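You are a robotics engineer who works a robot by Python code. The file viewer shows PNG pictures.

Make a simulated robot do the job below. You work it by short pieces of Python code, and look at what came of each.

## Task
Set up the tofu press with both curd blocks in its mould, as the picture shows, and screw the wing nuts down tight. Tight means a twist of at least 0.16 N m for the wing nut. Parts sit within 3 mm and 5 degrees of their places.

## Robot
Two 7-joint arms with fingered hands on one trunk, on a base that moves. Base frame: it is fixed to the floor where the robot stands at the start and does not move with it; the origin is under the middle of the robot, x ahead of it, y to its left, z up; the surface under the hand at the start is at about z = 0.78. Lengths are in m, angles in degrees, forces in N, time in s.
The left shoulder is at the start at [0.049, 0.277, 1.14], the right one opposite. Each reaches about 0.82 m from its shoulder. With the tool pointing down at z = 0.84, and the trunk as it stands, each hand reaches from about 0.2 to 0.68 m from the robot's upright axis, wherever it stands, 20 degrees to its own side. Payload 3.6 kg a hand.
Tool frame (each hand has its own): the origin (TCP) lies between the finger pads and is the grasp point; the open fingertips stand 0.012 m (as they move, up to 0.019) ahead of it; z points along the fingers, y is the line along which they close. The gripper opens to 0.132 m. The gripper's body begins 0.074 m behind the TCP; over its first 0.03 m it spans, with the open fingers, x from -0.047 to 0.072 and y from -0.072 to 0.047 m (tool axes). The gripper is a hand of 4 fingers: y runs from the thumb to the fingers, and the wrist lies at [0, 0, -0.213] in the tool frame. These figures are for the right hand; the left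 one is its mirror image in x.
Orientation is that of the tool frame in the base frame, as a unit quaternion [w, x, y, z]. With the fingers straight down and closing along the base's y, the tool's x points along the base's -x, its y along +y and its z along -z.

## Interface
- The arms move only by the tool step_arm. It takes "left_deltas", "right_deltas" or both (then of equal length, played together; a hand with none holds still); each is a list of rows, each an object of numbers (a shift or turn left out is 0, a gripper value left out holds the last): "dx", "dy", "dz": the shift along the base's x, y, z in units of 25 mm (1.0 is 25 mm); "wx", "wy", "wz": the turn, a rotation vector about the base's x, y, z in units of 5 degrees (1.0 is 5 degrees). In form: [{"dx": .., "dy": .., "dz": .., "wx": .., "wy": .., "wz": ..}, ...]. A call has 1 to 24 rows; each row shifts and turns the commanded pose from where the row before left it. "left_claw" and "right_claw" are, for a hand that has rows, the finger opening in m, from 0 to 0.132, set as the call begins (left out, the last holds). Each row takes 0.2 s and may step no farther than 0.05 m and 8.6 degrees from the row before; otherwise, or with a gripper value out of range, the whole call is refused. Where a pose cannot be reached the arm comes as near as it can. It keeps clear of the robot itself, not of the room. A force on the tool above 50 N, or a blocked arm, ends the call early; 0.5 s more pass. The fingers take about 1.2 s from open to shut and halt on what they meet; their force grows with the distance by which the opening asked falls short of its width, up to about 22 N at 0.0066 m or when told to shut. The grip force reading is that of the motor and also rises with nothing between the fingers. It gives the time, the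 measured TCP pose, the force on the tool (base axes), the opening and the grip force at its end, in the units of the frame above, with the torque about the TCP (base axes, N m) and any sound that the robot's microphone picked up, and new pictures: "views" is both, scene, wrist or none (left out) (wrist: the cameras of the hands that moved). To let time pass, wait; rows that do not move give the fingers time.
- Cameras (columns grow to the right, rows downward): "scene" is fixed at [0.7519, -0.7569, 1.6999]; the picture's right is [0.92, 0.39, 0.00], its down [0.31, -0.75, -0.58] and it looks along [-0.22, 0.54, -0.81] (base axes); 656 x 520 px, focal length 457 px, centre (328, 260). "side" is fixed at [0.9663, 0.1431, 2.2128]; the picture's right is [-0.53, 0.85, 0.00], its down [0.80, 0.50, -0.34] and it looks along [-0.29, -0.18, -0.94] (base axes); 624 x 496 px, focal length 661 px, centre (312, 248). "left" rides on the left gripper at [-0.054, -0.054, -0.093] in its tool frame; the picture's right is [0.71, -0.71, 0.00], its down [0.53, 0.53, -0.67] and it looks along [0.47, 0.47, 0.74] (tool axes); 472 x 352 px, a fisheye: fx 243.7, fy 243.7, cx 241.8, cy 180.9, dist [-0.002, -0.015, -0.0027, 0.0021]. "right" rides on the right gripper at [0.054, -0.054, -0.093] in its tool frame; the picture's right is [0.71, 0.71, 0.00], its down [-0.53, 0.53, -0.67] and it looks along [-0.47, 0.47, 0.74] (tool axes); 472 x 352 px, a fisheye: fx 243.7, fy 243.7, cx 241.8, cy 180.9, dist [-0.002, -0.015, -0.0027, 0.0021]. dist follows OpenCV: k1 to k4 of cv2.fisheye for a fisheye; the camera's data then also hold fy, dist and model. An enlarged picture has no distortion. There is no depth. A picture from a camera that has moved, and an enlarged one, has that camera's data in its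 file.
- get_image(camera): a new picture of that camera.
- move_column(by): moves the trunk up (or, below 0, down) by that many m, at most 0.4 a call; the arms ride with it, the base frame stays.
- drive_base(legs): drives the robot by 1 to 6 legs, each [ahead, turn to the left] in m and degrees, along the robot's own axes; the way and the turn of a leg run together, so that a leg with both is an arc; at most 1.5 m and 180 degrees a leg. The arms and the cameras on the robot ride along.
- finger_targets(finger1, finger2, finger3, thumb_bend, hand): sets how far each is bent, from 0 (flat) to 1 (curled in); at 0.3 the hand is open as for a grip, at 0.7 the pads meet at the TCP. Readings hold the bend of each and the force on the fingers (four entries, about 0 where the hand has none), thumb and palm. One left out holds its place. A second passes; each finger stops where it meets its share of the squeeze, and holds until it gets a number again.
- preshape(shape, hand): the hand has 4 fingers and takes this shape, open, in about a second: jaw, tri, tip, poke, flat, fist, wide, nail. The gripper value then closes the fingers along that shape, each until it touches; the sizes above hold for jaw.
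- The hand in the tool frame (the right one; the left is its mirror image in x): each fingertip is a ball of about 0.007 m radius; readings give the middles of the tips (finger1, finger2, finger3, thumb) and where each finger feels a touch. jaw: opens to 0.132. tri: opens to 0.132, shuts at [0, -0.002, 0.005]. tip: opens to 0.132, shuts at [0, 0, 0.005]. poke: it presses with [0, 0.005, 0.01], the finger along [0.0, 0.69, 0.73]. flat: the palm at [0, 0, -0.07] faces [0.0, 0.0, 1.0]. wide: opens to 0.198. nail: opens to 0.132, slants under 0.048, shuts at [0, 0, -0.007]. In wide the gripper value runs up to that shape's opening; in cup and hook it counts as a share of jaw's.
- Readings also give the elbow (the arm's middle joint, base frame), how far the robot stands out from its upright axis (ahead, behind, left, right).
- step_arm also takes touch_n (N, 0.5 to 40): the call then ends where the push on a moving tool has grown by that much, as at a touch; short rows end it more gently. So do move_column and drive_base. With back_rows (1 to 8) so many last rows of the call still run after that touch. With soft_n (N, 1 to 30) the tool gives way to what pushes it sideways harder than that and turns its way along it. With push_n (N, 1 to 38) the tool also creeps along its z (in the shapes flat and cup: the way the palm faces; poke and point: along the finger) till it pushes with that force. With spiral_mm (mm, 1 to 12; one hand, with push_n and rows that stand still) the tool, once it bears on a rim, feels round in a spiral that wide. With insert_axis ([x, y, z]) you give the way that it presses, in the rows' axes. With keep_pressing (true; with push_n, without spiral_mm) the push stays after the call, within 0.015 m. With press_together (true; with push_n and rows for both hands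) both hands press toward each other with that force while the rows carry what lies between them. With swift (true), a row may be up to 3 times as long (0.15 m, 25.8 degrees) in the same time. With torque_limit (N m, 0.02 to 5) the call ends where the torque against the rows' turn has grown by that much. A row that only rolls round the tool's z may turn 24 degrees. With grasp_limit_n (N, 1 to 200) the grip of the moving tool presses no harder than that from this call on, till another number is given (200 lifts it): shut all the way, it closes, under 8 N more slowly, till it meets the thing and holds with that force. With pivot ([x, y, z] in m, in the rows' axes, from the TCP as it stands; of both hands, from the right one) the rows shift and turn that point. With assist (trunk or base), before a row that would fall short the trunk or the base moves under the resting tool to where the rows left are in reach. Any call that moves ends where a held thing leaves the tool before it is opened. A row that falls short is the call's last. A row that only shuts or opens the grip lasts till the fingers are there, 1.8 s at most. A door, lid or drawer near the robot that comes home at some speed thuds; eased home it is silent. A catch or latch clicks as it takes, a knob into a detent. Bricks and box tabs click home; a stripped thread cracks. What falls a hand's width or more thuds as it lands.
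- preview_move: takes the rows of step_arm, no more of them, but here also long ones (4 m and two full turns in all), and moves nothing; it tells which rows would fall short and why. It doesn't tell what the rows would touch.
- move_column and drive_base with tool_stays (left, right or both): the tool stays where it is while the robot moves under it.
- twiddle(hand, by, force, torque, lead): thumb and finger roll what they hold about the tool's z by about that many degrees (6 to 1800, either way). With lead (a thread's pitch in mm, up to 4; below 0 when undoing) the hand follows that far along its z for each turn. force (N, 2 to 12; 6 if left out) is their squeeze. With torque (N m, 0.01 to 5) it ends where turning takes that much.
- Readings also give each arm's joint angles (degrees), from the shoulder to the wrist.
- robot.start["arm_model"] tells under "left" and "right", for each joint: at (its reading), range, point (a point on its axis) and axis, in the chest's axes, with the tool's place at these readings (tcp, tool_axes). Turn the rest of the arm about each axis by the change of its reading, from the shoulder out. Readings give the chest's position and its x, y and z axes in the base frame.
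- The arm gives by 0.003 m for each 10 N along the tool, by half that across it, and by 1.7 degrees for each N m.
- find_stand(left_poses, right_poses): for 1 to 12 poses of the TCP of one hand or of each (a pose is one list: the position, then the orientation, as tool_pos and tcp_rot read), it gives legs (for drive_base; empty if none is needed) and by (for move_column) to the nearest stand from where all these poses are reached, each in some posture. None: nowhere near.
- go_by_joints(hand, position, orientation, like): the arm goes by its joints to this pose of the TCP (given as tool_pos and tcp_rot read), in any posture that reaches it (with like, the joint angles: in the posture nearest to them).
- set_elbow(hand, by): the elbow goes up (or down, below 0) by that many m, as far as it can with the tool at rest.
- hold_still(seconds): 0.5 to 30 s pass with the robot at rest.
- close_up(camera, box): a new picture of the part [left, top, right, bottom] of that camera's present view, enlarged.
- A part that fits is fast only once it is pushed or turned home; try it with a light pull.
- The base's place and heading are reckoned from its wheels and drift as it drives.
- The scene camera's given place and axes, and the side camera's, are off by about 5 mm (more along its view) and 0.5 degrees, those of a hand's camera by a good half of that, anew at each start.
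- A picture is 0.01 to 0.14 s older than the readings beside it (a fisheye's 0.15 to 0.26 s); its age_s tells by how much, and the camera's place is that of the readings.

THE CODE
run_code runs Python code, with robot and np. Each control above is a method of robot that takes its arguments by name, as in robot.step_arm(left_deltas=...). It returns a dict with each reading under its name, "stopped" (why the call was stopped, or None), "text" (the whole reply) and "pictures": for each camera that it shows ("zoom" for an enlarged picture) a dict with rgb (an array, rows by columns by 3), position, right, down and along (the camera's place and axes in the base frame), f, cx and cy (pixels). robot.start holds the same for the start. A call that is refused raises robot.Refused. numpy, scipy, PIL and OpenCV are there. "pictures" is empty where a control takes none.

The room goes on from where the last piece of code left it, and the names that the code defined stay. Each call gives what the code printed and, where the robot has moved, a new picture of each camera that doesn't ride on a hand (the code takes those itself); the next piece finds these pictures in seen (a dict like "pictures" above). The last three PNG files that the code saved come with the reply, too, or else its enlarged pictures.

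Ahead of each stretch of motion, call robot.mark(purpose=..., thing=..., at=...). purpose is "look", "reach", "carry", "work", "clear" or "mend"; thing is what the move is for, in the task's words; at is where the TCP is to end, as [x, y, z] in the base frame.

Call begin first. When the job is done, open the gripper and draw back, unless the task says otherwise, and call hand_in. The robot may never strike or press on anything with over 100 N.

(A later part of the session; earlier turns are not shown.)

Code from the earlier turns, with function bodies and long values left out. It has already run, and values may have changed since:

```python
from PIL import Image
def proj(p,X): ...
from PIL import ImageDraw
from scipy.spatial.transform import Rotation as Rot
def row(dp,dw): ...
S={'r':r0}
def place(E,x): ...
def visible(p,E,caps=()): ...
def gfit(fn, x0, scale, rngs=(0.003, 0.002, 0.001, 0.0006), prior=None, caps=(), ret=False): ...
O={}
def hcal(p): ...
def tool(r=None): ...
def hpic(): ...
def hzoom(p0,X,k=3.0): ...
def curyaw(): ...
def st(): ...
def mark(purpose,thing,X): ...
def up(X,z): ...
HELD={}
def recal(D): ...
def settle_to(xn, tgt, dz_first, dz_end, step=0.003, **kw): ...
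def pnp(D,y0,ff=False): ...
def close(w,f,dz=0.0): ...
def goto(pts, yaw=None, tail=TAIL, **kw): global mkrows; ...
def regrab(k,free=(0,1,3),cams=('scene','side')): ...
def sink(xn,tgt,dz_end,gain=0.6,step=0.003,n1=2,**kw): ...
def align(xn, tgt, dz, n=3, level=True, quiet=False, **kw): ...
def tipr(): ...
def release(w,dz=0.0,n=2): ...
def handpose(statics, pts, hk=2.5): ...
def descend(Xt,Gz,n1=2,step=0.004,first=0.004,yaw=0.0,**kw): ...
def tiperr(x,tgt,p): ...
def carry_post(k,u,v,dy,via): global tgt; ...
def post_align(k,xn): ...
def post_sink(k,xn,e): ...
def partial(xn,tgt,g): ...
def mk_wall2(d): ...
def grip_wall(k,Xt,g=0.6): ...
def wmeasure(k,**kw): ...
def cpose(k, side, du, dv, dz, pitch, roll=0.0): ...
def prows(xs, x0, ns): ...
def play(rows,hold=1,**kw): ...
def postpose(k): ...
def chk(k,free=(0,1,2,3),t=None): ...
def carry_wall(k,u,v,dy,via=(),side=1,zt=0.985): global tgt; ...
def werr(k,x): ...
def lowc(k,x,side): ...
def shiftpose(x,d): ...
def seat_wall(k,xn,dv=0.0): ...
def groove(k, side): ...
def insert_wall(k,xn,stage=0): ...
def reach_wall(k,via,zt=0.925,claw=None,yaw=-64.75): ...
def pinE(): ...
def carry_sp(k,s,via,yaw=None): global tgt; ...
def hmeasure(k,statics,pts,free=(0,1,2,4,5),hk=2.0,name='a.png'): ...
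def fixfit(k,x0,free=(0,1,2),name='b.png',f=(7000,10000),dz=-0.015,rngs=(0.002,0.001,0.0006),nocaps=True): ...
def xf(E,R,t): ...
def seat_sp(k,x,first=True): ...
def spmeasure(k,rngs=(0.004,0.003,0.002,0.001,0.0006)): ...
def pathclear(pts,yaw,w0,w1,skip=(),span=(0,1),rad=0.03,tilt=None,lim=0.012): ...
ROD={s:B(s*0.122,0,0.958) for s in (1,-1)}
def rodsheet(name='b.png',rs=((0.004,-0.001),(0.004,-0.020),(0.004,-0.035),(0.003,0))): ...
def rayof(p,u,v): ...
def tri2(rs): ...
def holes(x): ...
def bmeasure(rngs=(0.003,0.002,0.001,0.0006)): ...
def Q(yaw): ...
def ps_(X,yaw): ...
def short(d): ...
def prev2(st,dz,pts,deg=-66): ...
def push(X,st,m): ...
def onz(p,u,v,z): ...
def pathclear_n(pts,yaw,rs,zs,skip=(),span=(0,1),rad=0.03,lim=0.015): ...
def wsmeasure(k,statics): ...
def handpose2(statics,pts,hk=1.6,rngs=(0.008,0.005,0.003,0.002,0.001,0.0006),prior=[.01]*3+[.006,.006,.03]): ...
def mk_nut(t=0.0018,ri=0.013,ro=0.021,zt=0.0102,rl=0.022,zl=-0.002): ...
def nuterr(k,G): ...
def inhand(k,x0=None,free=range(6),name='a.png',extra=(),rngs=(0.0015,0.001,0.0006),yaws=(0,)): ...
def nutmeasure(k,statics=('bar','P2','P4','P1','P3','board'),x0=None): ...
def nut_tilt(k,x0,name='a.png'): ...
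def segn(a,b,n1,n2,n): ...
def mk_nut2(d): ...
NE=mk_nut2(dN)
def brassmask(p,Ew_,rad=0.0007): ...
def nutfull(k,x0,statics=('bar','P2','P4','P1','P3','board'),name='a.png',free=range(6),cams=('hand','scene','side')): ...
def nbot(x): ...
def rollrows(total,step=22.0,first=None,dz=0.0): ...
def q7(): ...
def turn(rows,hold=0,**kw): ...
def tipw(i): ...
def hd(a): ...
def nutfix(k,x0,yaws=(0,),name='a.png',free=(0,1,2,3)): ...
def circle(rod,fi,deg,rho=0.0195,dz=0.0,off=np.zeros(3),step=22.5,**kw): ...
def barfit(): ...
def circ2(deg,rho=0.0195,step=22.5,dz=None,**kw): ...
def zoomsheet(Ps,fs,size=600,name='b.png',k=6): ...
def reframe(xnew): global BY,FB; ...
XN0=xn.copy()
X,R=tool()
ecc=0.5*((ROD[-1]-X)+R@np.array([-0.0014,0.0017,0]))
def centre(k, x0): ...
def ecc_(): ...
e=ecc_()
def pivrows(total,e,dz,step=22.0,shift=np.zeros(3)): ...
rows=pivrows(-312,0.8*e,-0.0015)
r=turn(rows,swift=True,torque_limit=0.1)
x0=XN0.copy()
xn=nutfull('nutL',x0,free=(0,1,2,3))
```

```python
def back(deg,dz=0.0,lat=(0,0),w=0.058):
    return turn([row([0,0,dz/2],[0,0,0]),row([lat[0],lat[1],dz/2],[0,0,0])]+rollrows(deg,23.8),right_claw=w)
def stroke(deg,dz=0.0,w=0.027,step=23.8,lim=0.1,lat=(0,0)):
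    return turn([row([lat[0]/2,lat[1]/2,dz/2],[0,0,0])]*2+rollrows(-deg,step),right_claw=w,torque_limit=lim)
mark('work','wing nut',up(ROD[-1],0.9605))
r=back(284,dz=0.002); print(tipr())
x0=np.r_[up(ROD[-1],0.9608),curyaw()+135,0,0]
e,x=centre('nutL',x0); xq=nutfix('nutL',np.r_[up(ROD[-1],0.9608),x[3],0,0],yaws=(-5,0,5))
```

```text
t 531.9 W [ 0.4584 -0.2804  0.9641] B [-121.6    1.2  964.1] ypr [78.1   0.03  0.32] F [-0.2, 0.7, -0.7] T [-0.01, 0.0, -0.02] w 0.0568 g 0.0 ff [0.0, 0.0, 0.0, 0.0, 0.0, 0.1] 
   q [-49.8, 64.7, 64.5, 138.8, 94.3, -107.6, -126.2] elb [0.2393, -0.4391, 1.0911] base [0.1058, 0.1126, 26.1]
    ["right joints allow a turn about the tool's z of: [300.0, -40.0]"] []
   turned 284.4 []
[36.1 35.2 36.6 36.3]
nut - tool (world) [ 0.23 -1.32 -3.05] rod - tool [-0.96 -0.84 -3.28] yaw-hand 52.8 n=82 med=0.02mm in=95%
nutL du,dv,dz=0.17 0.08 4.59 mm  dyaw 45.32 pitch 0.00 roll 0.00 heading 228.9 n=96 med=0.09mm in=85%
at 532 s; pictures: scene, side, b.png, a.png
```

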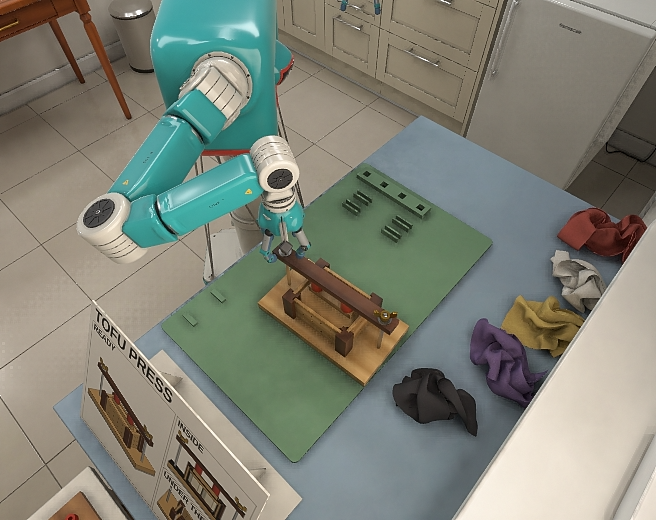

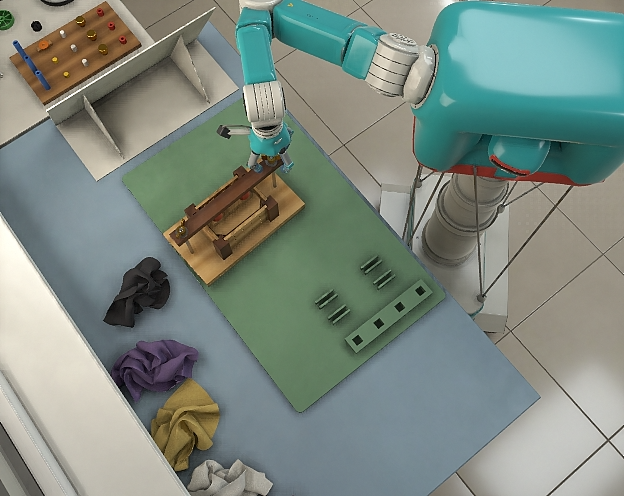

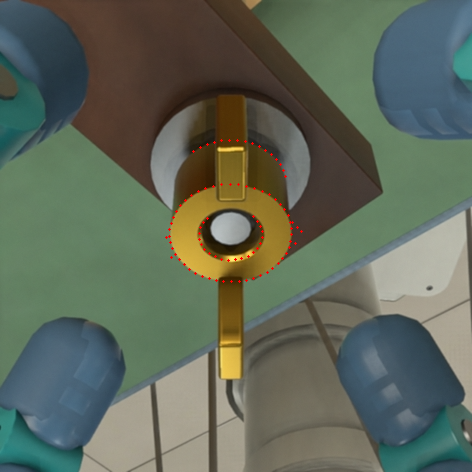

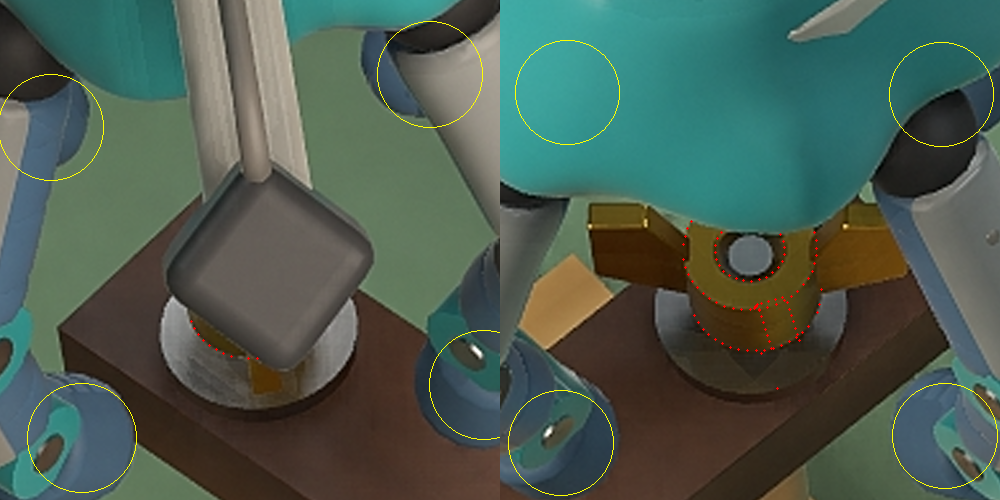

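```python
st()
print(S['r']['text'])
```

```text
t 531.9 W [ 0.4584 -0.2804  0.9641] B [-121.6    1.2  964.1] ypr [78.1   0.03  0.32] F [-0.2, 0.7, -0.7] T [-0.01, 0.0, -0.02] w 0.0568 g 0.0 ff [0.0, 0.0, 0.0, 0.0, 0.0, 0.1] 
   q [-49.8, 64.7, 64.5, 138.8, 94.3, -107.6, -126.2] elb [0.2393, -0.4391, 1.0911] base [0.1058, 0.1126, 26.1]
    ["right joints allow a turn about the tool's z of: [300.0, -40.0]"] []
clock: 531.9
left_tool_pos: [0.277, 0.6407, 0.9949]
left_tcp_rot: [-0.001, -0.473, 0.881, -0.001]
left_wrist_force: [-0.8, 0.3, -0.6]
left_wrist_torque: [-0.02, 0.03, -0.04]
left_gripper_width: 0.132
left_grip_force: 0.1
left_shape: jaw
left_bend: [0.3, 0.3, 0.3, 0.3]
left_finger forces: [0.0, 0.0, 0.1, 0.0, 0.0, 0.0]
left_fingertips: [[-0.0729, -0.0003, 0.0049], [-0.0001, 0.0732, 0.0047], [0.0734, 0.0007, 0.0054], [0.0006, -0.0732, 0.0043]]
left_joint angles: [64.8, 91.6, -53.1, 116.9, -78.4, 91.1, -17.5]
left_elbow: [-0.0105, 0.6929, 1.1976]
right_tool_pos: [0.4595, -0.2769, 0.9637]
right_tcp_rot: [-0.002, -0.632, 0.775, 0.002]
right_wrist_force: [-0.2, 0.7, -0.7]
right_wrist_torque: [-0.01, 0.0, -0.02]
right_gripper_width: 0.0568
right_grip_force: 0.0
right_shape: jaw
right_bend: [0.53, 0.53, 0.52, 0.53]
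right_finger forces: [0.0, 0.0, 0.0, 0.0, 0.0, 0.1]
right_fingertips: [[0.0361, 0.0006, 0.005], [-0.0005, 0.0352, 0.0046], [-0.0366, -0.0003, 0.0052], [-0.0004, -0.0363, 0.0058]]
right_joint angles: [-49.8, 64.7, 64.5, 138.8, 94.3, -107.6, -126.2]
right_elbow: [0.2393, -0.4391, 1.0911]
right joints allow a turn about the tool's z of: [300.0, -40.0]
trunk travel left (down, up): [-0.409, 0.267]
robot x, y, heading: [0.1058, 0.1126, 26.1]
stands out: [0.488, 0.259, 0.64, 0.616]
chest position: [0.1137, 0.12, 1.1309]
chest axes: [[0.897, 0.4407, -0.0349], [-0.441, 0.8975, -0.0001], [0.0313, 0.0155, 0.9994]]
stops so far: 1
at 532 s; pictures: none, as the robot has not moved
```

```python
X,R=tool()
mark('work','near wing nut',np.r_[up(ROD[-1],0.963)])
lat=(ROD[-1][:2]-X[:2]); print(lat)
r=stroke(284,dz=-0.0009,lat=tuple(lat*0.6))
print(r['stopped'],tipr())
x=nutfix('nutL',np.r_[up(ROD[-1],0.9597),123-270,0,0],yaws=(0,-15,15))
print(x)
```

```text
[-0.001  -0.0008]
t 536.1 W [ 0.4567 -0.2791  0.9648] B [-123.6    2.   964.8] ypr [-206.31    0.      0.  ] F [2.4, -1.7, -1.4] T [-0.01, -0.06, 0.03] w 0.0274 g 0.1 ff [0.0, 2.0, 0.0, 0.0, 0.0, 0.1] 
   q [-56.3, 66.6, 65.9, 139.3, 94.5, -101.6, 158.1] elb [0.23, -0.4433, 1.118] base [0.1058, 0.1126, 26.1]
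    ["right joints allow a turn about the tool's z of: [10.0, -330.0]"] ['right_touch: [-, [-0.0049, 0.0181, 0.0063], -, -]']
   turned -284.4 []
None [19.8 21.7 19.5 21.2]
nutL du,dv,dz=-0.05 0.09 3.82 mm  dyaw 32.22 pitch 0.00 roll 0.00 heading -144.2 n=263 med=0.13mm in=81%
[   0.4574   -0.2812    0.9598 -144.1579    0.        0.    ]
at 536 s; pictures: scene, side, a.png
```

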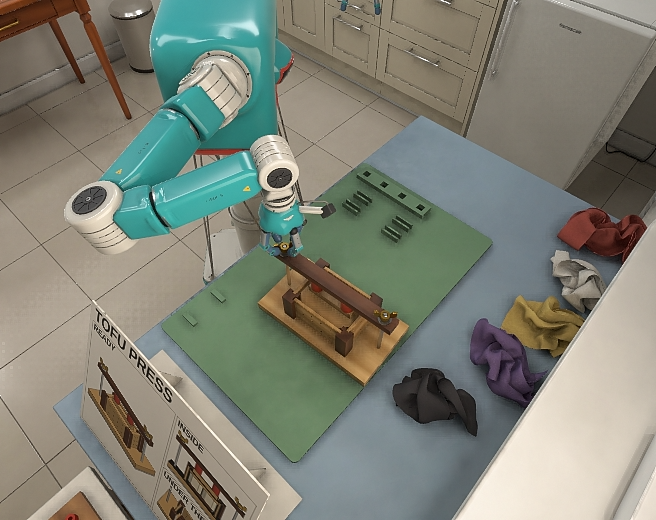

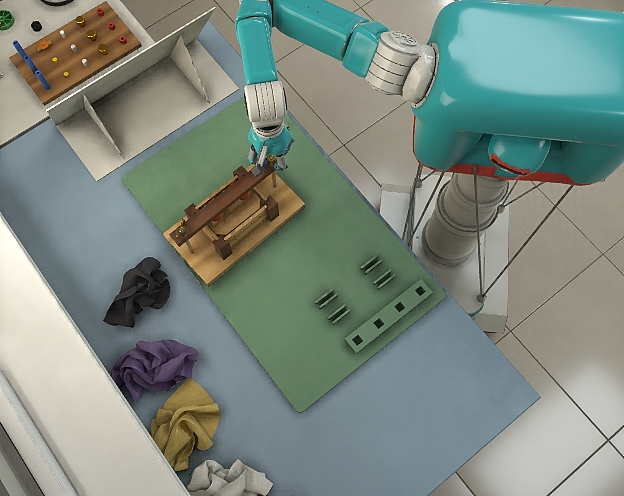

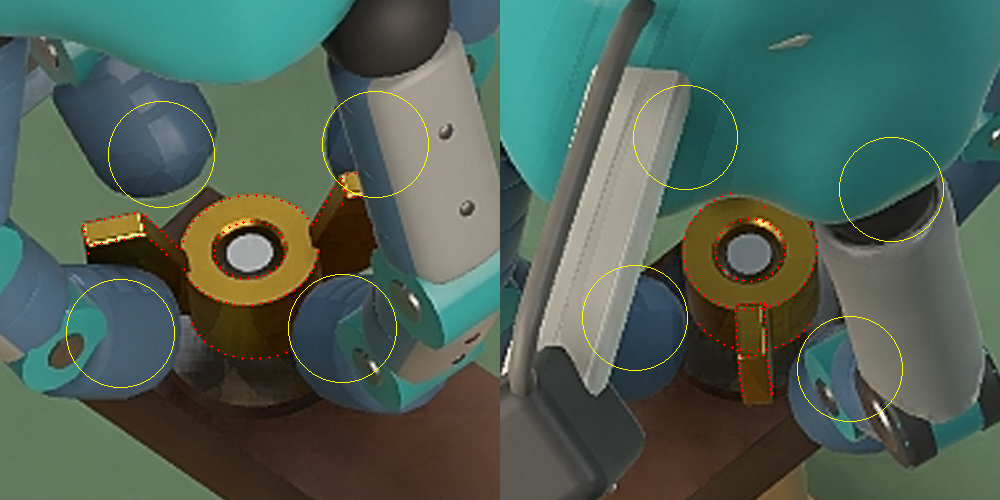

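```python
r=back(284)
X,R=tool(); lat=(ROD[-1][:2]-X[:2]); print('lat',lat, r['stopped'])
hdg=-144.2
rel=(hdg-curyaw())%90; print('rel',rel)
assert r['stopped'] is None and 35<rel<58 and np.linalg.norm(lat)<0.003
r=stroke(284,dz=-0.0012,lat=tuple(lat*0.6))
print(r['stopped'],tipr())
x=nutfix('nutL',np.r_[up(ROD[-1],0.9589),hdg-270,0,0],yaws=(0,-15,15))
print(x)
```

```text
t 539.9 W [ 0.4567 -0.2794  0.9667] B [-123.5    1.7  966.7] ypr [77.78  0.09  0.07] F [0.0, 0.2, 0.3] T [0.0, -0.01, 0.02] w 0.0576 g 0.1 ff [0.0, 0.0, 0.1, 0.0, 0.0, 0.0] 
   q [-50.7, 65.1, 65.1, 139.2, 94.6, -107.0, -125.5] elb [0.2385, -0.4458, 1.0921] base [0.1058, 0.1126, 26.1]
    ["right joints allow a turn about the tool's z of: [300.0, -40.0]"] []
   turned 284.1 []
lat [ 0.0007 -0.0019] None
rel 48.02326731020116
t 543.5 W [ 0.4567 -0.2805  0.9634] B [-123.2    0.6  963.4] ypr [-206.06   -0.25   -0.06] F [-0.3, 1.0, -1.7] T [0.02, -0.03, 0.01] w 0.0266 g 0.1 ff [1.2, 0.1, 0.7, 0.0, 0.1, 0.0] 
   q [-57.8, 67.0, 67.6, 138.7, 95.8, -101.2, 157.3] elb [0.2311, -0.4455, 1.1164] base [0.1058, 0.1126, 26.1]
    ["right joints allow a turn about the tool's z of: [10.0, -330.0]"] ['right_touch: [[0.0174, 0.0057, 0.0063], -, [-0.0175, -0.0058, 0.0054], -]']
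   turned -283.8 []
None [20.2 20.8 20.6 20.2]
nutL du,dv,dz=0.01 0.09 2.76 mm  dyaw 127.57 pitch 0.00 roll 0.00 heading -408.8 n=261 med=0.15mm in=78%
[   0.4574   -0.2812    0.9588 -408.8152    0.        0.    ]
at 544 s; pictures: scene, side, a.png
```

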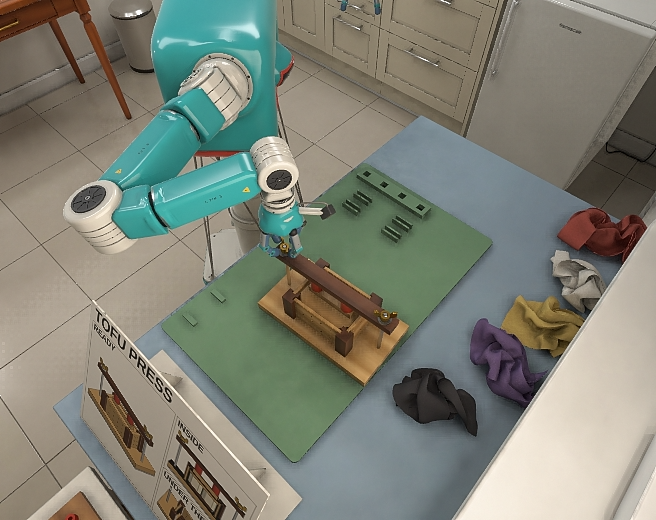

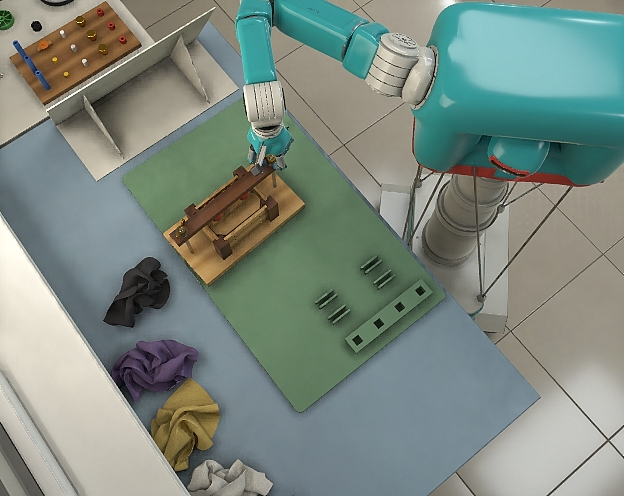

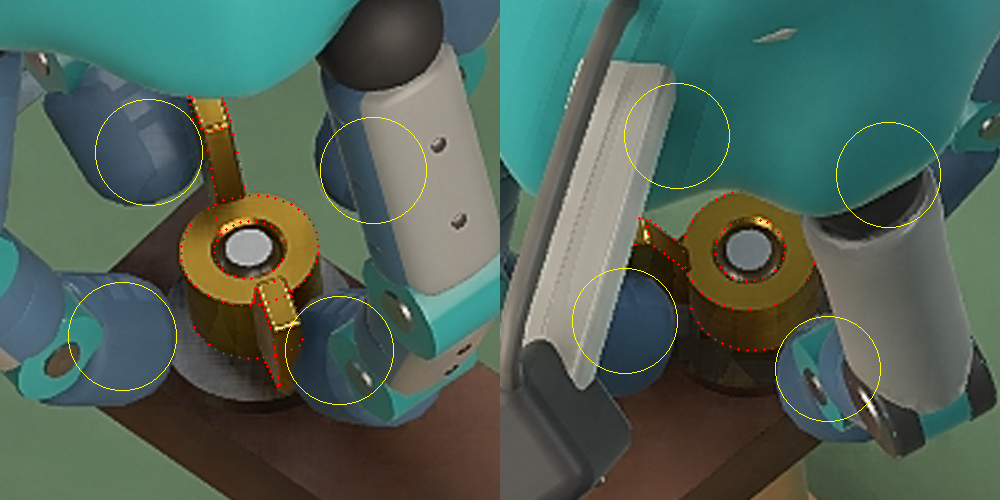

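```python
hdg=x[3]%360
r=back(290,dz=-0.0005)
X,R=tool(); lat=(ROD[-1][:2]-X[:2]); print('lat',lat, r['stopped'])
rel=(hdg-curyaw())%90; print('rel',rel)
assert r['stopped'] is None and 35<rel<58 and np.linalg.norm(lat)<0.003
r=stroke(288,dz=float(np.clip(0.9622-X[2],-0.002,0)),lat=tuple(lat*0.6),step=24)
print(r['stopped'],tipr())
x=nutfix('nutL',np.r_[up(ROD[-1],0.9579),hdg-270,0,0],yaws=(0,-15,15))
print(x)
```

```text
t 547.4 W [ 0.4582 -0.2809  0.9613] B [-121.7    0.6  961.3] ypr [84.03 -0.08  0.08] F [0.5, 0.6, 0.1] T [-0.01, 0.03, -0.03] w 0.0572 g 0.1 ff [0.0, 0.0, 0.1, 0.0, 0.0, 0.1] 
   q [-51.2, 64.8, 65.0, 138.9, 94.3, -106.5, -132.4] elb [0.2344, -0.4417, 1.093] base [0.1058, 0.1126, 26.1]
    ["right joints allow a turn about the tool's z of: [300.0, -40.0]"] []
   turned 290.1 []
lat [-0.0008 -0.0003] None
rel 47.15546116101581
t 551.7 W [ 0.4574 -0.2815  0.9625] B [-122.3   -0.1  962.5] ypr [-204.42   -0.14   -0.09] F [0.5, -0.6, 0.0] T [0.01, -0.01, 0.07] w 0.0261 g 0.0 ff [0.0, 1.0, 0.1, 0.0, 0.9, 0.0] 
   q [-58.3, 67.0, 67.6, 138.6, 95.5, -100.8, 155.4] elb [0.2267, -0.4418, 1.1213] base [0.1058, 0.1126, 26.1]
    ["right joints allow a turn about the tool's z of: [10.0, -320.0]"] ['right_touch: [-, [-0.0049, 0.018, 0.005], -, [0.005, -0.0183, 0.0054]]']
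   turned -288.4 []
None [19.9 19.7 20.5 20.2]
nutL du,dv,dz=0.14 -0.03 2.29 mm  dyaw -140.51 pitch 0.00 roll 0.00 heading 43.1 n=247 med=0.15mm in=80%
[ 0.4575 -0.2813  0.9583 43.1064  0.      0.    ]
at 552 s; pictures: scene, side, a.png
```

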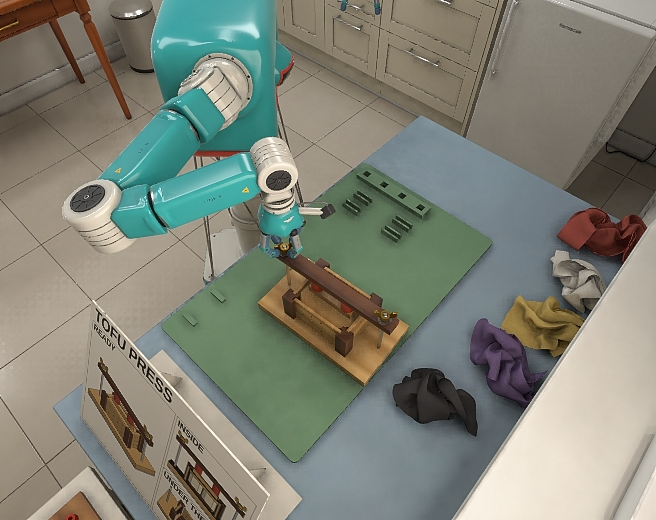

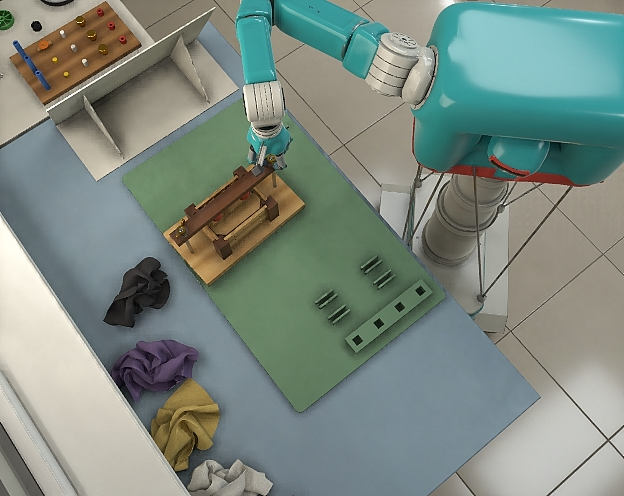

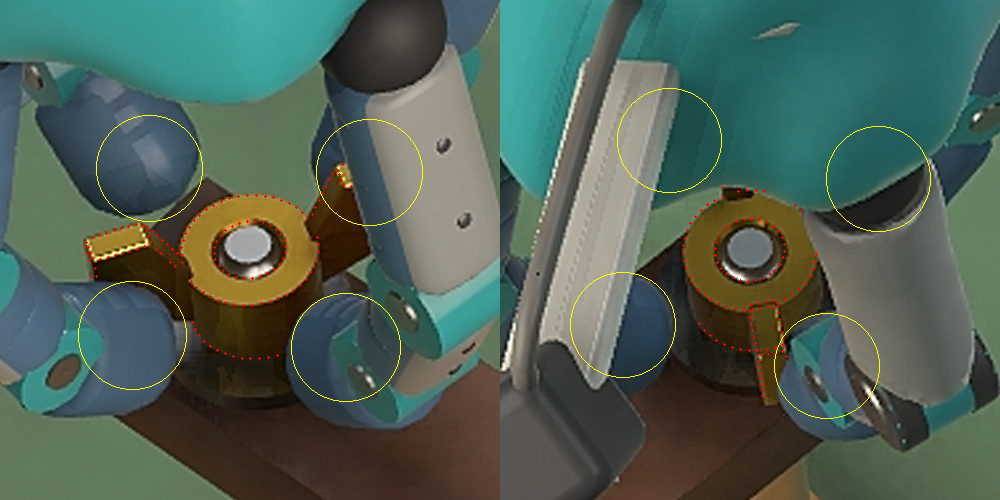

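```python
hdg=x[3]%360
r=back(290,dz=0.0)
X,R=tool(); lat=(ROD[-1][:2]-X[:2]); print('lat',lat, r['stopped'])
rel=(hdg-curyaw())%90; print('rel',rel)
assert r['stopped'] is None and 35<rel<58 and np.linalg.norm(lat)<0.003
r=stroke(288,dz=float(np.clip(0.9615-X[2],-0.002,0)),lat=tuple(lat*0.6),step=24)
print(r['stopped'],tipr())
x=nutfix('nutL',np.r_[up(ROD[-1],0.9572),hdg-270,0,0],yaws=(0,-15,15))
print(x)
```

```text
t 555.7 W [ 0.4563 -0.2815  0.9627] B [-123.3   -0.4  962.7] ypr [85.9  -0.07  0.25] F [0.3, -0.5, -0.3] T [0.03, -0.01, 0.02] w 0.0573 g 0.2 ff [0.0, 0.0, 0.0, 0.0, 0.0, 0.0] 
   q [-51.2, 64.4, 65.0, 139.1, 94.2, -106.5, -134.5] elb [0.2326, -0.4403, 1.0919] base [0.1058, 0.1126, 26.1]
    ["right joints allow a turn about the tool's z of: [300.0, -30.0]"] []
   turned 290.3 []
lat [0.0011 0.0002] None
rel 47.21110482563853
t 559.4 W [ 0.4564 -0.2819  0.9611] B [-123.1   -0.8  961.1] ypr [-202.31   -0.22    0.04] F [0.1, 1.0, -0.4] T [-0.01, -0.01, 0.02] w 0.0264 g 0.1 ff [1.4, 0.0, 0.5, 0.0, 0.1, 0.1] 
   q [-55.9, 66.0, 64.5, 139.0, 93.4, -101.5, 153.4] elb [0.2284, -0.4444, 1.1164] base [0.1058, 0.1126, 26.1]
    ["right joints allow a turn about the tool's z of: [20.0, -320.0]"] ['right_touch: [[0.0181, 0.0053, 0.0063], -, [-0.018, -0.0054, 0.0057], -]']
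   turned -288.2 []
None [21.  19.3 19.4 19.5]
nutL du,dv,dz=-0.05 0.02 1.13 mm  dyaw -48.11 pitch 0.00 roll 0.00 heading -224.5 n=272 med=0.14mm in=83%
[   0.4574   -0.2812    0.9571 -224.492     0.        0.    ]
at 559 s; pictures: scene, side, a.png
```

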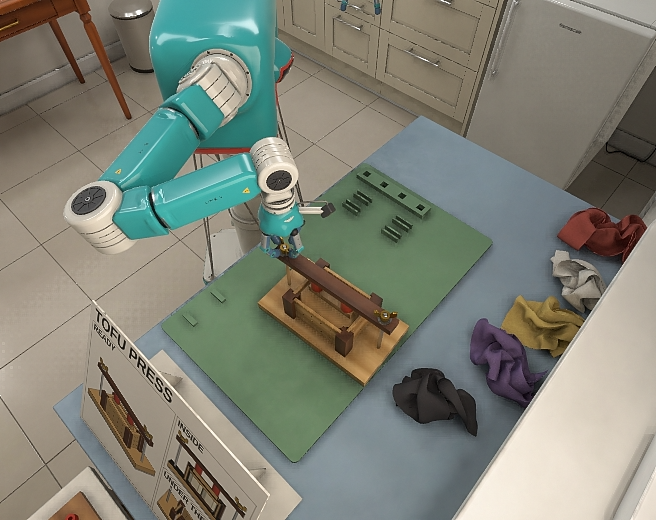

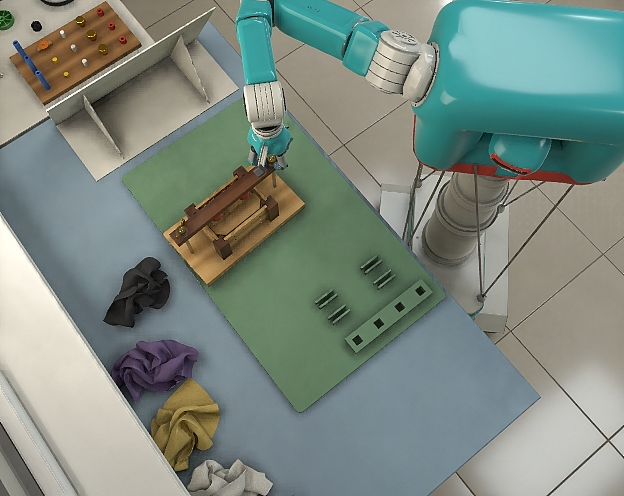

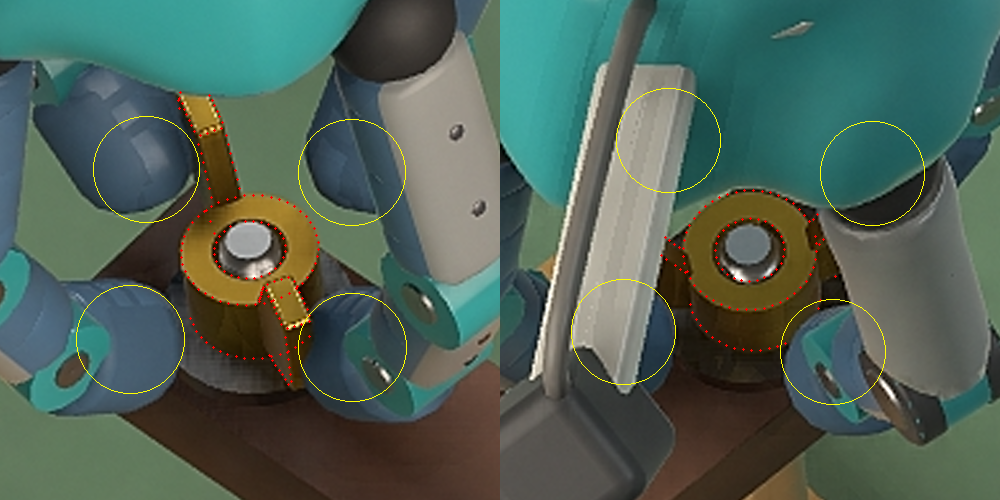

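```python
hdg=x[3]%360
r=back(292,dz=0.0)
X,R=tool(); lat=(ROD[-1][:2]-X[:2]); print('lat',lat, r['stopped'])
rel=(hdg-curyaw())%90; print('rel',rel)
zoomsheet([up(ROD[-1],0.947),up(ROD[1],0.947)],[9000,9000]) if False else None
```

```text
t 563.3 W [ 0.4585 -0.2807  0.9622] B [-121.4    0.9  962.2] ypr [90.19 -0.08  0.24] F [-0.2, 0.1, -0.2] T [0.0, -0.03, 0.0] w 0.0579 g 0.1 ff [0.0, 0.0, 0.1, 0.1, 0.0, 0.0] 
   q [-48.2, 63.2, 61.5, 139.1, 91.7, -107.8, -138.9] elb [0.234, -0.4391, 1.0861] base [0.1058, 0.1126, 26.1]
    ["right joints allow a turn about the tool's z of: [310.0, -30.0]"] []
   turned 292.5 []
lat [-0.0011 -0.0005] None
rel 45.316244257577694
at 563 s; pictures: scene, side
```

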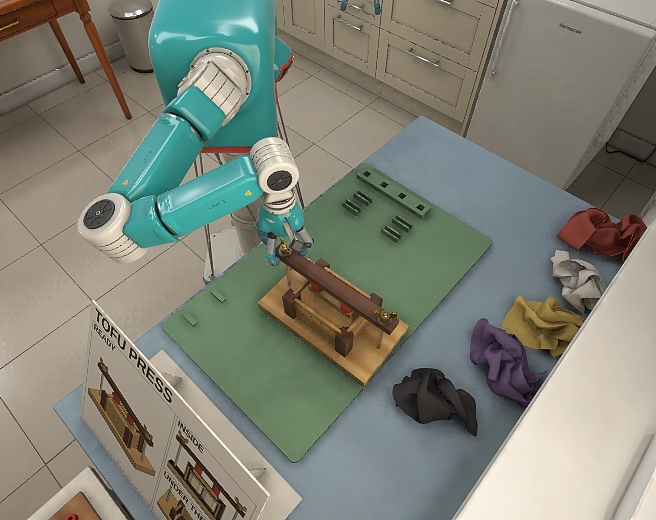

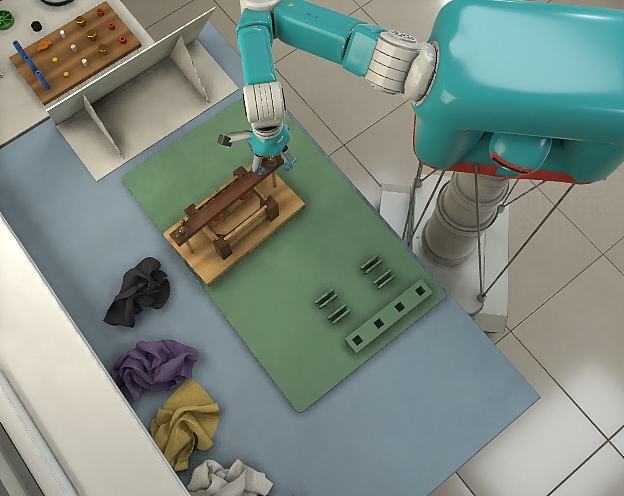

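```python
zoomsheet([np.r_[up(ROD[-1],0.948)],np.r_[up(ROD[1],0.948)]],[9000,7000])
p=robot.get_image(camera='right')['pictures']['right']
Image.fromarray(p['rgb']).resize((944,704),Image.LANCZOS).save('c.png')
barfit()
```

```text
bar [  0.35  -0.09 941.03] [ 0.18 -0.03 -0.17] ends z [np.float64(940.96), np.float64(941.1)] n=1063 med=0.03mm in=89%
at 563 s; pictures: b.png, c.png
```

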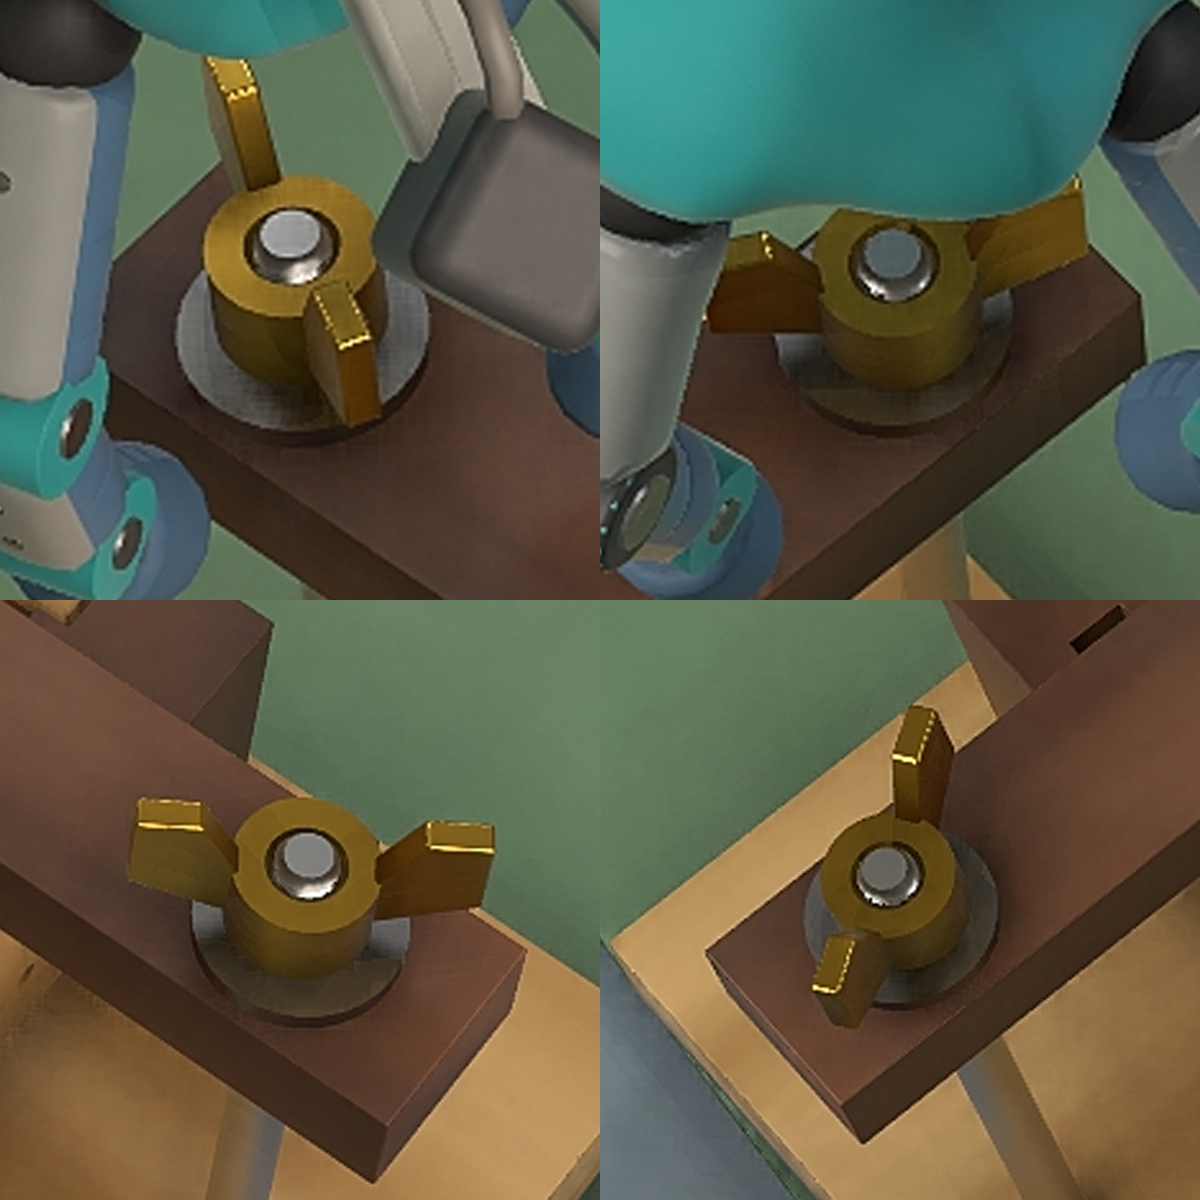

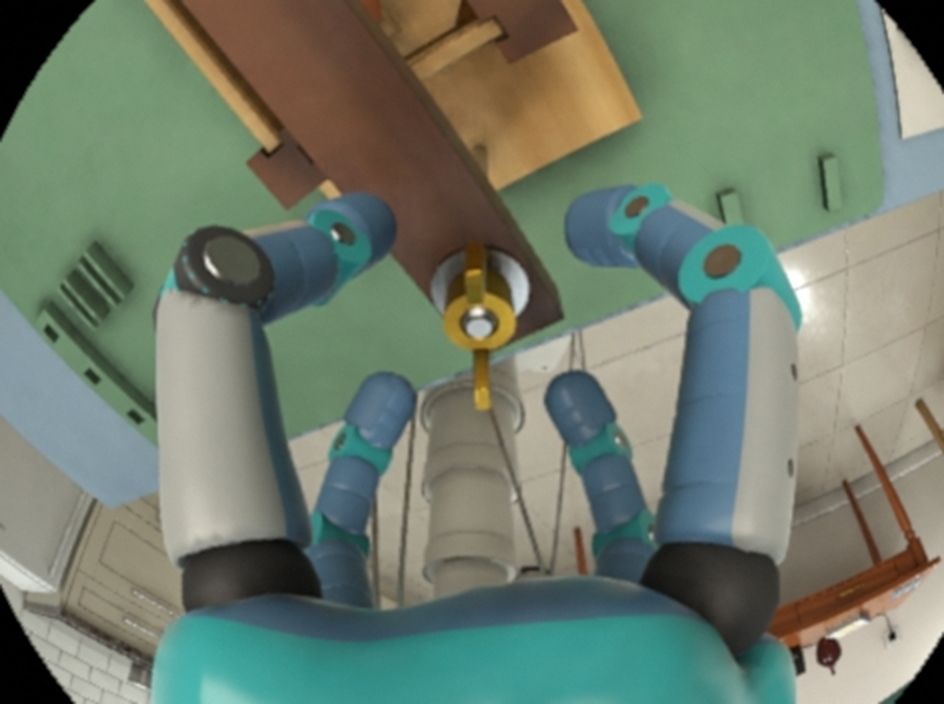

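```python
X,R=tool(); lat=(ROD[-1][:2]-X[:2])
mark('work','near wing nut',np.r_[up(ROD[-1],0.961)])
rows=[row([lat[0]*0.3,lat[1]*0.3,-0.0005],[0,0,0])]*2+rollrows(-152,7.0)
print(len(rows))
r=turn(rows,right_claw=0.026,grasp_limit_n=14.0,torque_limit=0.1)
print(r['stopped'],tipr())
if r['stopped'] is None:
    r=turn(rollrows(-146,6.5),torque_limit=0.09)
    print(r['stopped'],tipr())
hg=curyaw()+45+19
x=nutfix('nutL',np.r_[up(ROD[-1],0.9562),hg,0,0],yaws=(0,-15,15))
print(x,hg)
```

```text
24
STOPPED: stopped in row 16 (right hand): the torque grew by the amount asked; the commanded pose is now the measured one
t 567.5 W [ 0.4571 -0.2813  0.9593] B [-122.6   -0.   959.3] ypr [ 6.24 -0.24  0.22] F [0.6, -0.5, -0.2] T [-0.03, 0.0, 0.02] w 0.0258 g 0.0 ff [0.0, 0.2, 0.0, 0.0, 1.1, 0.0] 
   q [-50.4, 63.5, 62.5, 139.2, 92.0, -105.9, -55.3] elb [0.2323, -0.4405, 1.0954] base [0.1058, 0.1126, 26.1]
    ["right joints allow a turn about the tool's z of: [220.0, -110.0]", 'stopped in row 16 (right hand): the torque grew by the amount asked; the commanded pose is now the measured one'] ['right_touch: [-, -, -, [0.0046, -0.0172, 0.0039]]']
   turned -83.9 []
stopped in row 16 (right hand): the torque grew by the amount asked; the commanded pose is now the measured one [19.5 20.2 20.3 19.1]
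nutL du,dv,dz=0.05 -0.04 1.16 mm  dyaw -111.91 pitch 0.00 roll 0.00 heading 71.7 n=249 med=0.14mm in=76%
[ 0.4574 -0.2813  0.9572 71.7072  0.      0.    ] 70.24290105528871
at 567 s; pictures: scene, side, a.png
```

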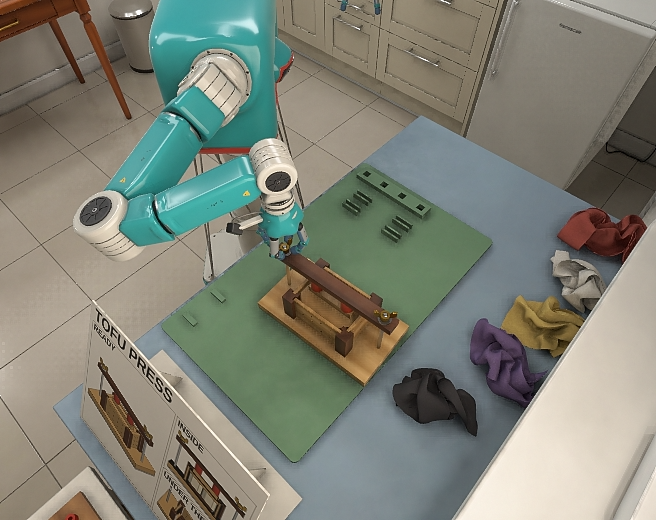

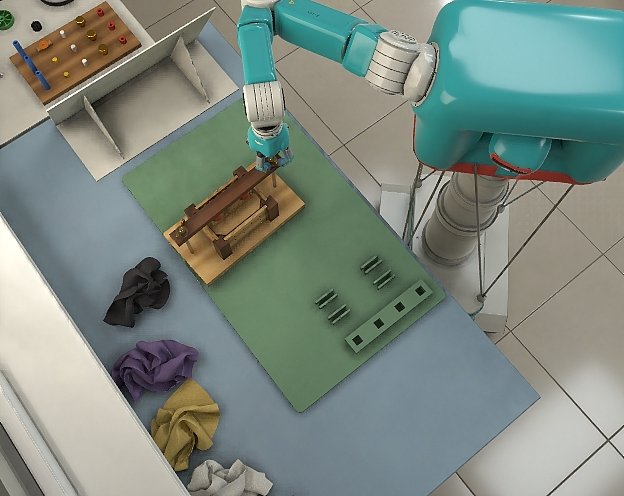

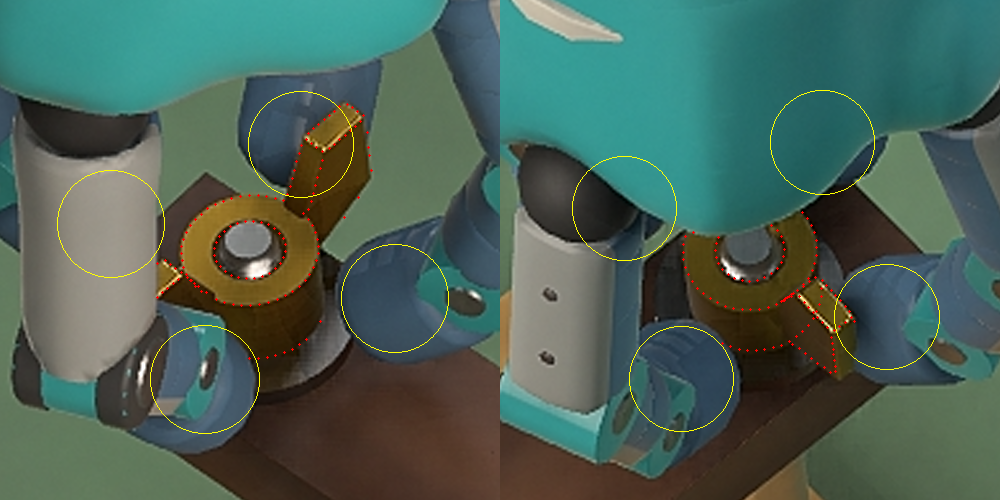

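```python
r=turn(rollrows(-72,3.0),torque_limit=0.11)
print(r['stopped'],tipr())
hg=curyaw()+45+20
x=nutfix('nutL',np.r_[up(ROD[-1],0.9568),hg,0,0],yaws=(0,-15,15))
print(x,hg); barfit()
```

```text
STOPPED: stopped in row 4 (right hand): the torque grew by the amount asked; the commanded pose is now the measured one
t 568.5 W [ 0.4583 -0.2817  0.9596] B [-121.4   -0.1  959.6] ypr [ 0.97 -0.12  0.11] F [-0.2, -0.3, 0.8] T [-0.01, -0.01, 0.06] w 0.0263 g 0.0 ff [0.0, 2.1, 0.0, 0.0, 1.6, 0.0] 
   q [-50.4, 63.7, 62.3, 139.1, 92.0, -105.8, -50.0] elb [0.2347, -0.4391, 1.095] base [0.1058, 0.1126, 26.1]
    ["right joints allow a turn about the tool's z of: [220.0, -120.0]", 'stopped in row 4 (right hand): the torque grew by the amount asked; the commanded pose is now the measured one'] ['right_touch: [-, [-0.0051, 0.0183, 0.0047], -, [0.005, -0.0178, 0.005]]']
   turned -5.3 []
stopped in row 4 (right hand): the torque grew by the amount asked; the commanded pose is now the measured one [19.5 20.2 20.3 20.4]
nutL du,dv,dz=0.03 0.03 1.02 mm  dyaw -114.22 pitch 0.00 roll 0.00 heading 69.4 n=244 med=0.14mm in=77%
[ 0.4574 -0.2812  0.957  69.3988  0.      0.    ] 65.96599263162662
bar [  0.33  -0.09 941.03] [ 0.18 -0.03 -0.18] ends z [np.float64(940.96), np.float64(941.09)] n=1053 med=0.03mm in=88%
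at 569 s; pictures: scene, side, a.png
```

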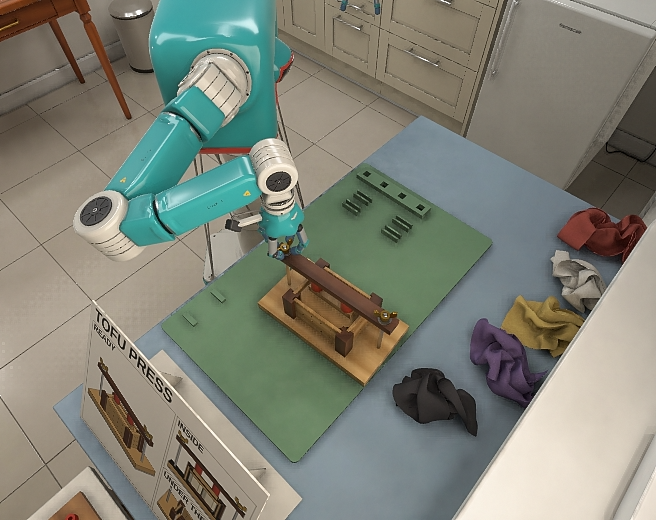

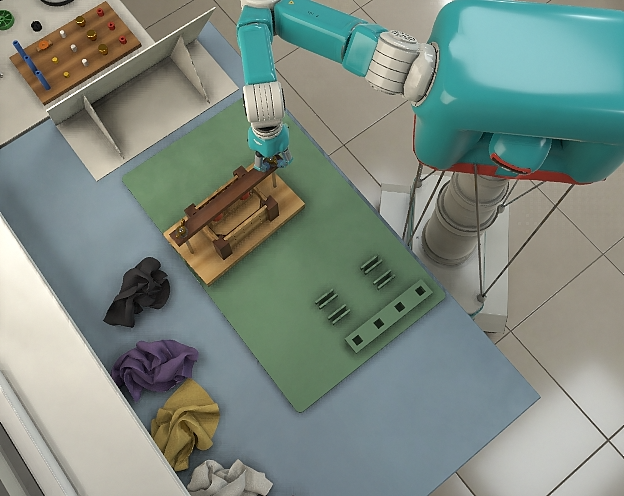

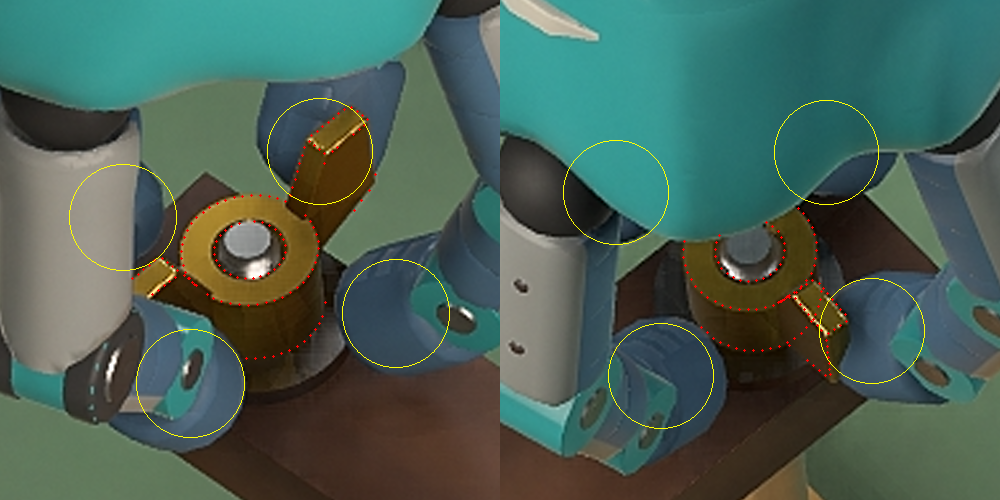

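```python
h0=x[3]; y0_=curyaw()
r=turn(rollrows(-48,2.0),torque_limit=0.19)
print(r['stopped'],tipr())
x=nutfix('nutL',np.r_[up(ROD[-1],0.9568),h0-0.6*(y0_-curyaw()),0,0],yaws=(0,-10,10))
print(x,'nut turned',x[3]-h0); barfit()
print(r['text'])
```

```text
STOPPED: stopped in row 5 (right hand): the torque grew by the amount asked; the commanded pose is now the measured one
t 570.2 W [ 0.459  -0.2814  0.9602] B [-120.8    0.4  960.2] ypr [-5.11  0.12  0.11] F [-1.3, -0.5, 0.0] T [-0.02, 0.04, 0.15] w 0.0264 g 0.2 ff [0.0, 4.8, 0.1, 0.1, 4.1, 0.0] 
   q [-50.4, 63.9, 62.1, 139.1, 91.9, -105.7, -43.7] elb [0.2329, -0.4412, 1.0953] base [0.1058, 0.1126, 26.1]
    ["right joints allow a turn about the tool's z of: [210.0, -120.0]", 'stopped in row 5 (right hand): the torque grew by the amount asked; the commanded pose is now the measured one'] ['right_touch: [-, [-0.0047, 0.0177, 0.0052], -, [0.0041, -0.0181, 0.0046]]']
   turned -6.1 []
stopped in row 5 (right hand): the torque grew by the amount asked; the commanded pose is now the measured one [19.5 20.2 20.3 20.4]
nutL du,dv,dz=0.04 0.01 1.07 mm  dyaw -118.58 pitch 0.00 roll 0.00 heading 65.0 n=261 med=0.14mm in=76%
[ 0.4574 -0.2813  0.9571 65.0374  0.      0.    ] nut turned -4.361334333406518
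bar [  0.32  -0.09 941.03] [ 0.18 -0.03 -0.17] ends z [np.float64(940.96), np.float64(941.09)] n=1049 med=0.03mm in=88%
clock: 570.2
left_tool_pos: [0.2766, 0.6418, 0.9935]
left_tcp_rot: [-0.001, -0.473, 0.881, -0.001]
left_wrist_force: [-0.8, -0.2, 0.7]
left_wrist_torque: [-0.02, 0.01, -0.03]
left_gripper_width: 0.132
left_grip_force: 0.2
left_shape: jaw
left_bend: [0.3, 0.3, 0.3, 0.3]
left_finger forces: [0.0, 0.1, 0.0, 0.0, 0.0, 0.1]
left_fingertips: [[-0.0729, -0.0003, 0.0049], [-0.0001, 0.0732, 0.0047], [0.0734, 0.0007, 0.0054], [0.0006, -0.0732, 0.0043]]
left_joint angles: [63.8, 91.3, -53.6, 116.9, -79.3, 90.2, -17.5]
left_elbow: [-0.0091, 0.6926, 1.2007]
right_tool_pos: [0.4601, -0.2779, 0.9598]
right_tcp_rot: [-0.001, 0.042, 0.999, 0.001]
right_wrist_force: [-1.3, -0.5, 0.0]
right_wrist_torque: [-0.02, 0.04, 0.15]
right_gripper_width: 0.0264
right_grip_force: 0.2
right_shape: jaw
right_bend: [0.62, 0.62, 0.62, 0.62]
right_finger forces: [0.0, 4.8, 0.1, 0.1, 4.1, 0.0]
right_fingertips: [[0.0195, 0.0006, 0.0048], [0.0, 0.0202, 0.005], [-0.0203, -0.0003, 0.0049], [-0.0002, -0.0204, 0.0049]]
right_touch: [-, [-0.0047, 0.0177, 0.0052], -, [0.0041, -0.0181, 0.0046]]
right_joint angles: [-50.4, 63.9, 62.1, 139.1, 91.9, -105.7, -43.7]
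right_elbow: [0.2329, -0.4412, 1.0953]
right joints allow a turn about the tool's z of: [210.0, -120.0]
trunk travel left (down, up): [-0.415, 0.261]
robot x, y, heading: [0.1058, 0.1126, 26.1]
stands out: [0.488, 0.258, 0.64, 0.615]
chest position: [0.113, 0.1189, 1.1386]
chest axes: [[0.897, 0.4408, -0.0323], [-0.441, 0.8975, 0.0], [0.029, 0.0143, 0.9995]]
stops so far: 1
stopped in row 5 (right hand): the torque grew by the amount asked; the commanded pose is now the measured one
at 570 s; pictures: scene, side, a.png
```

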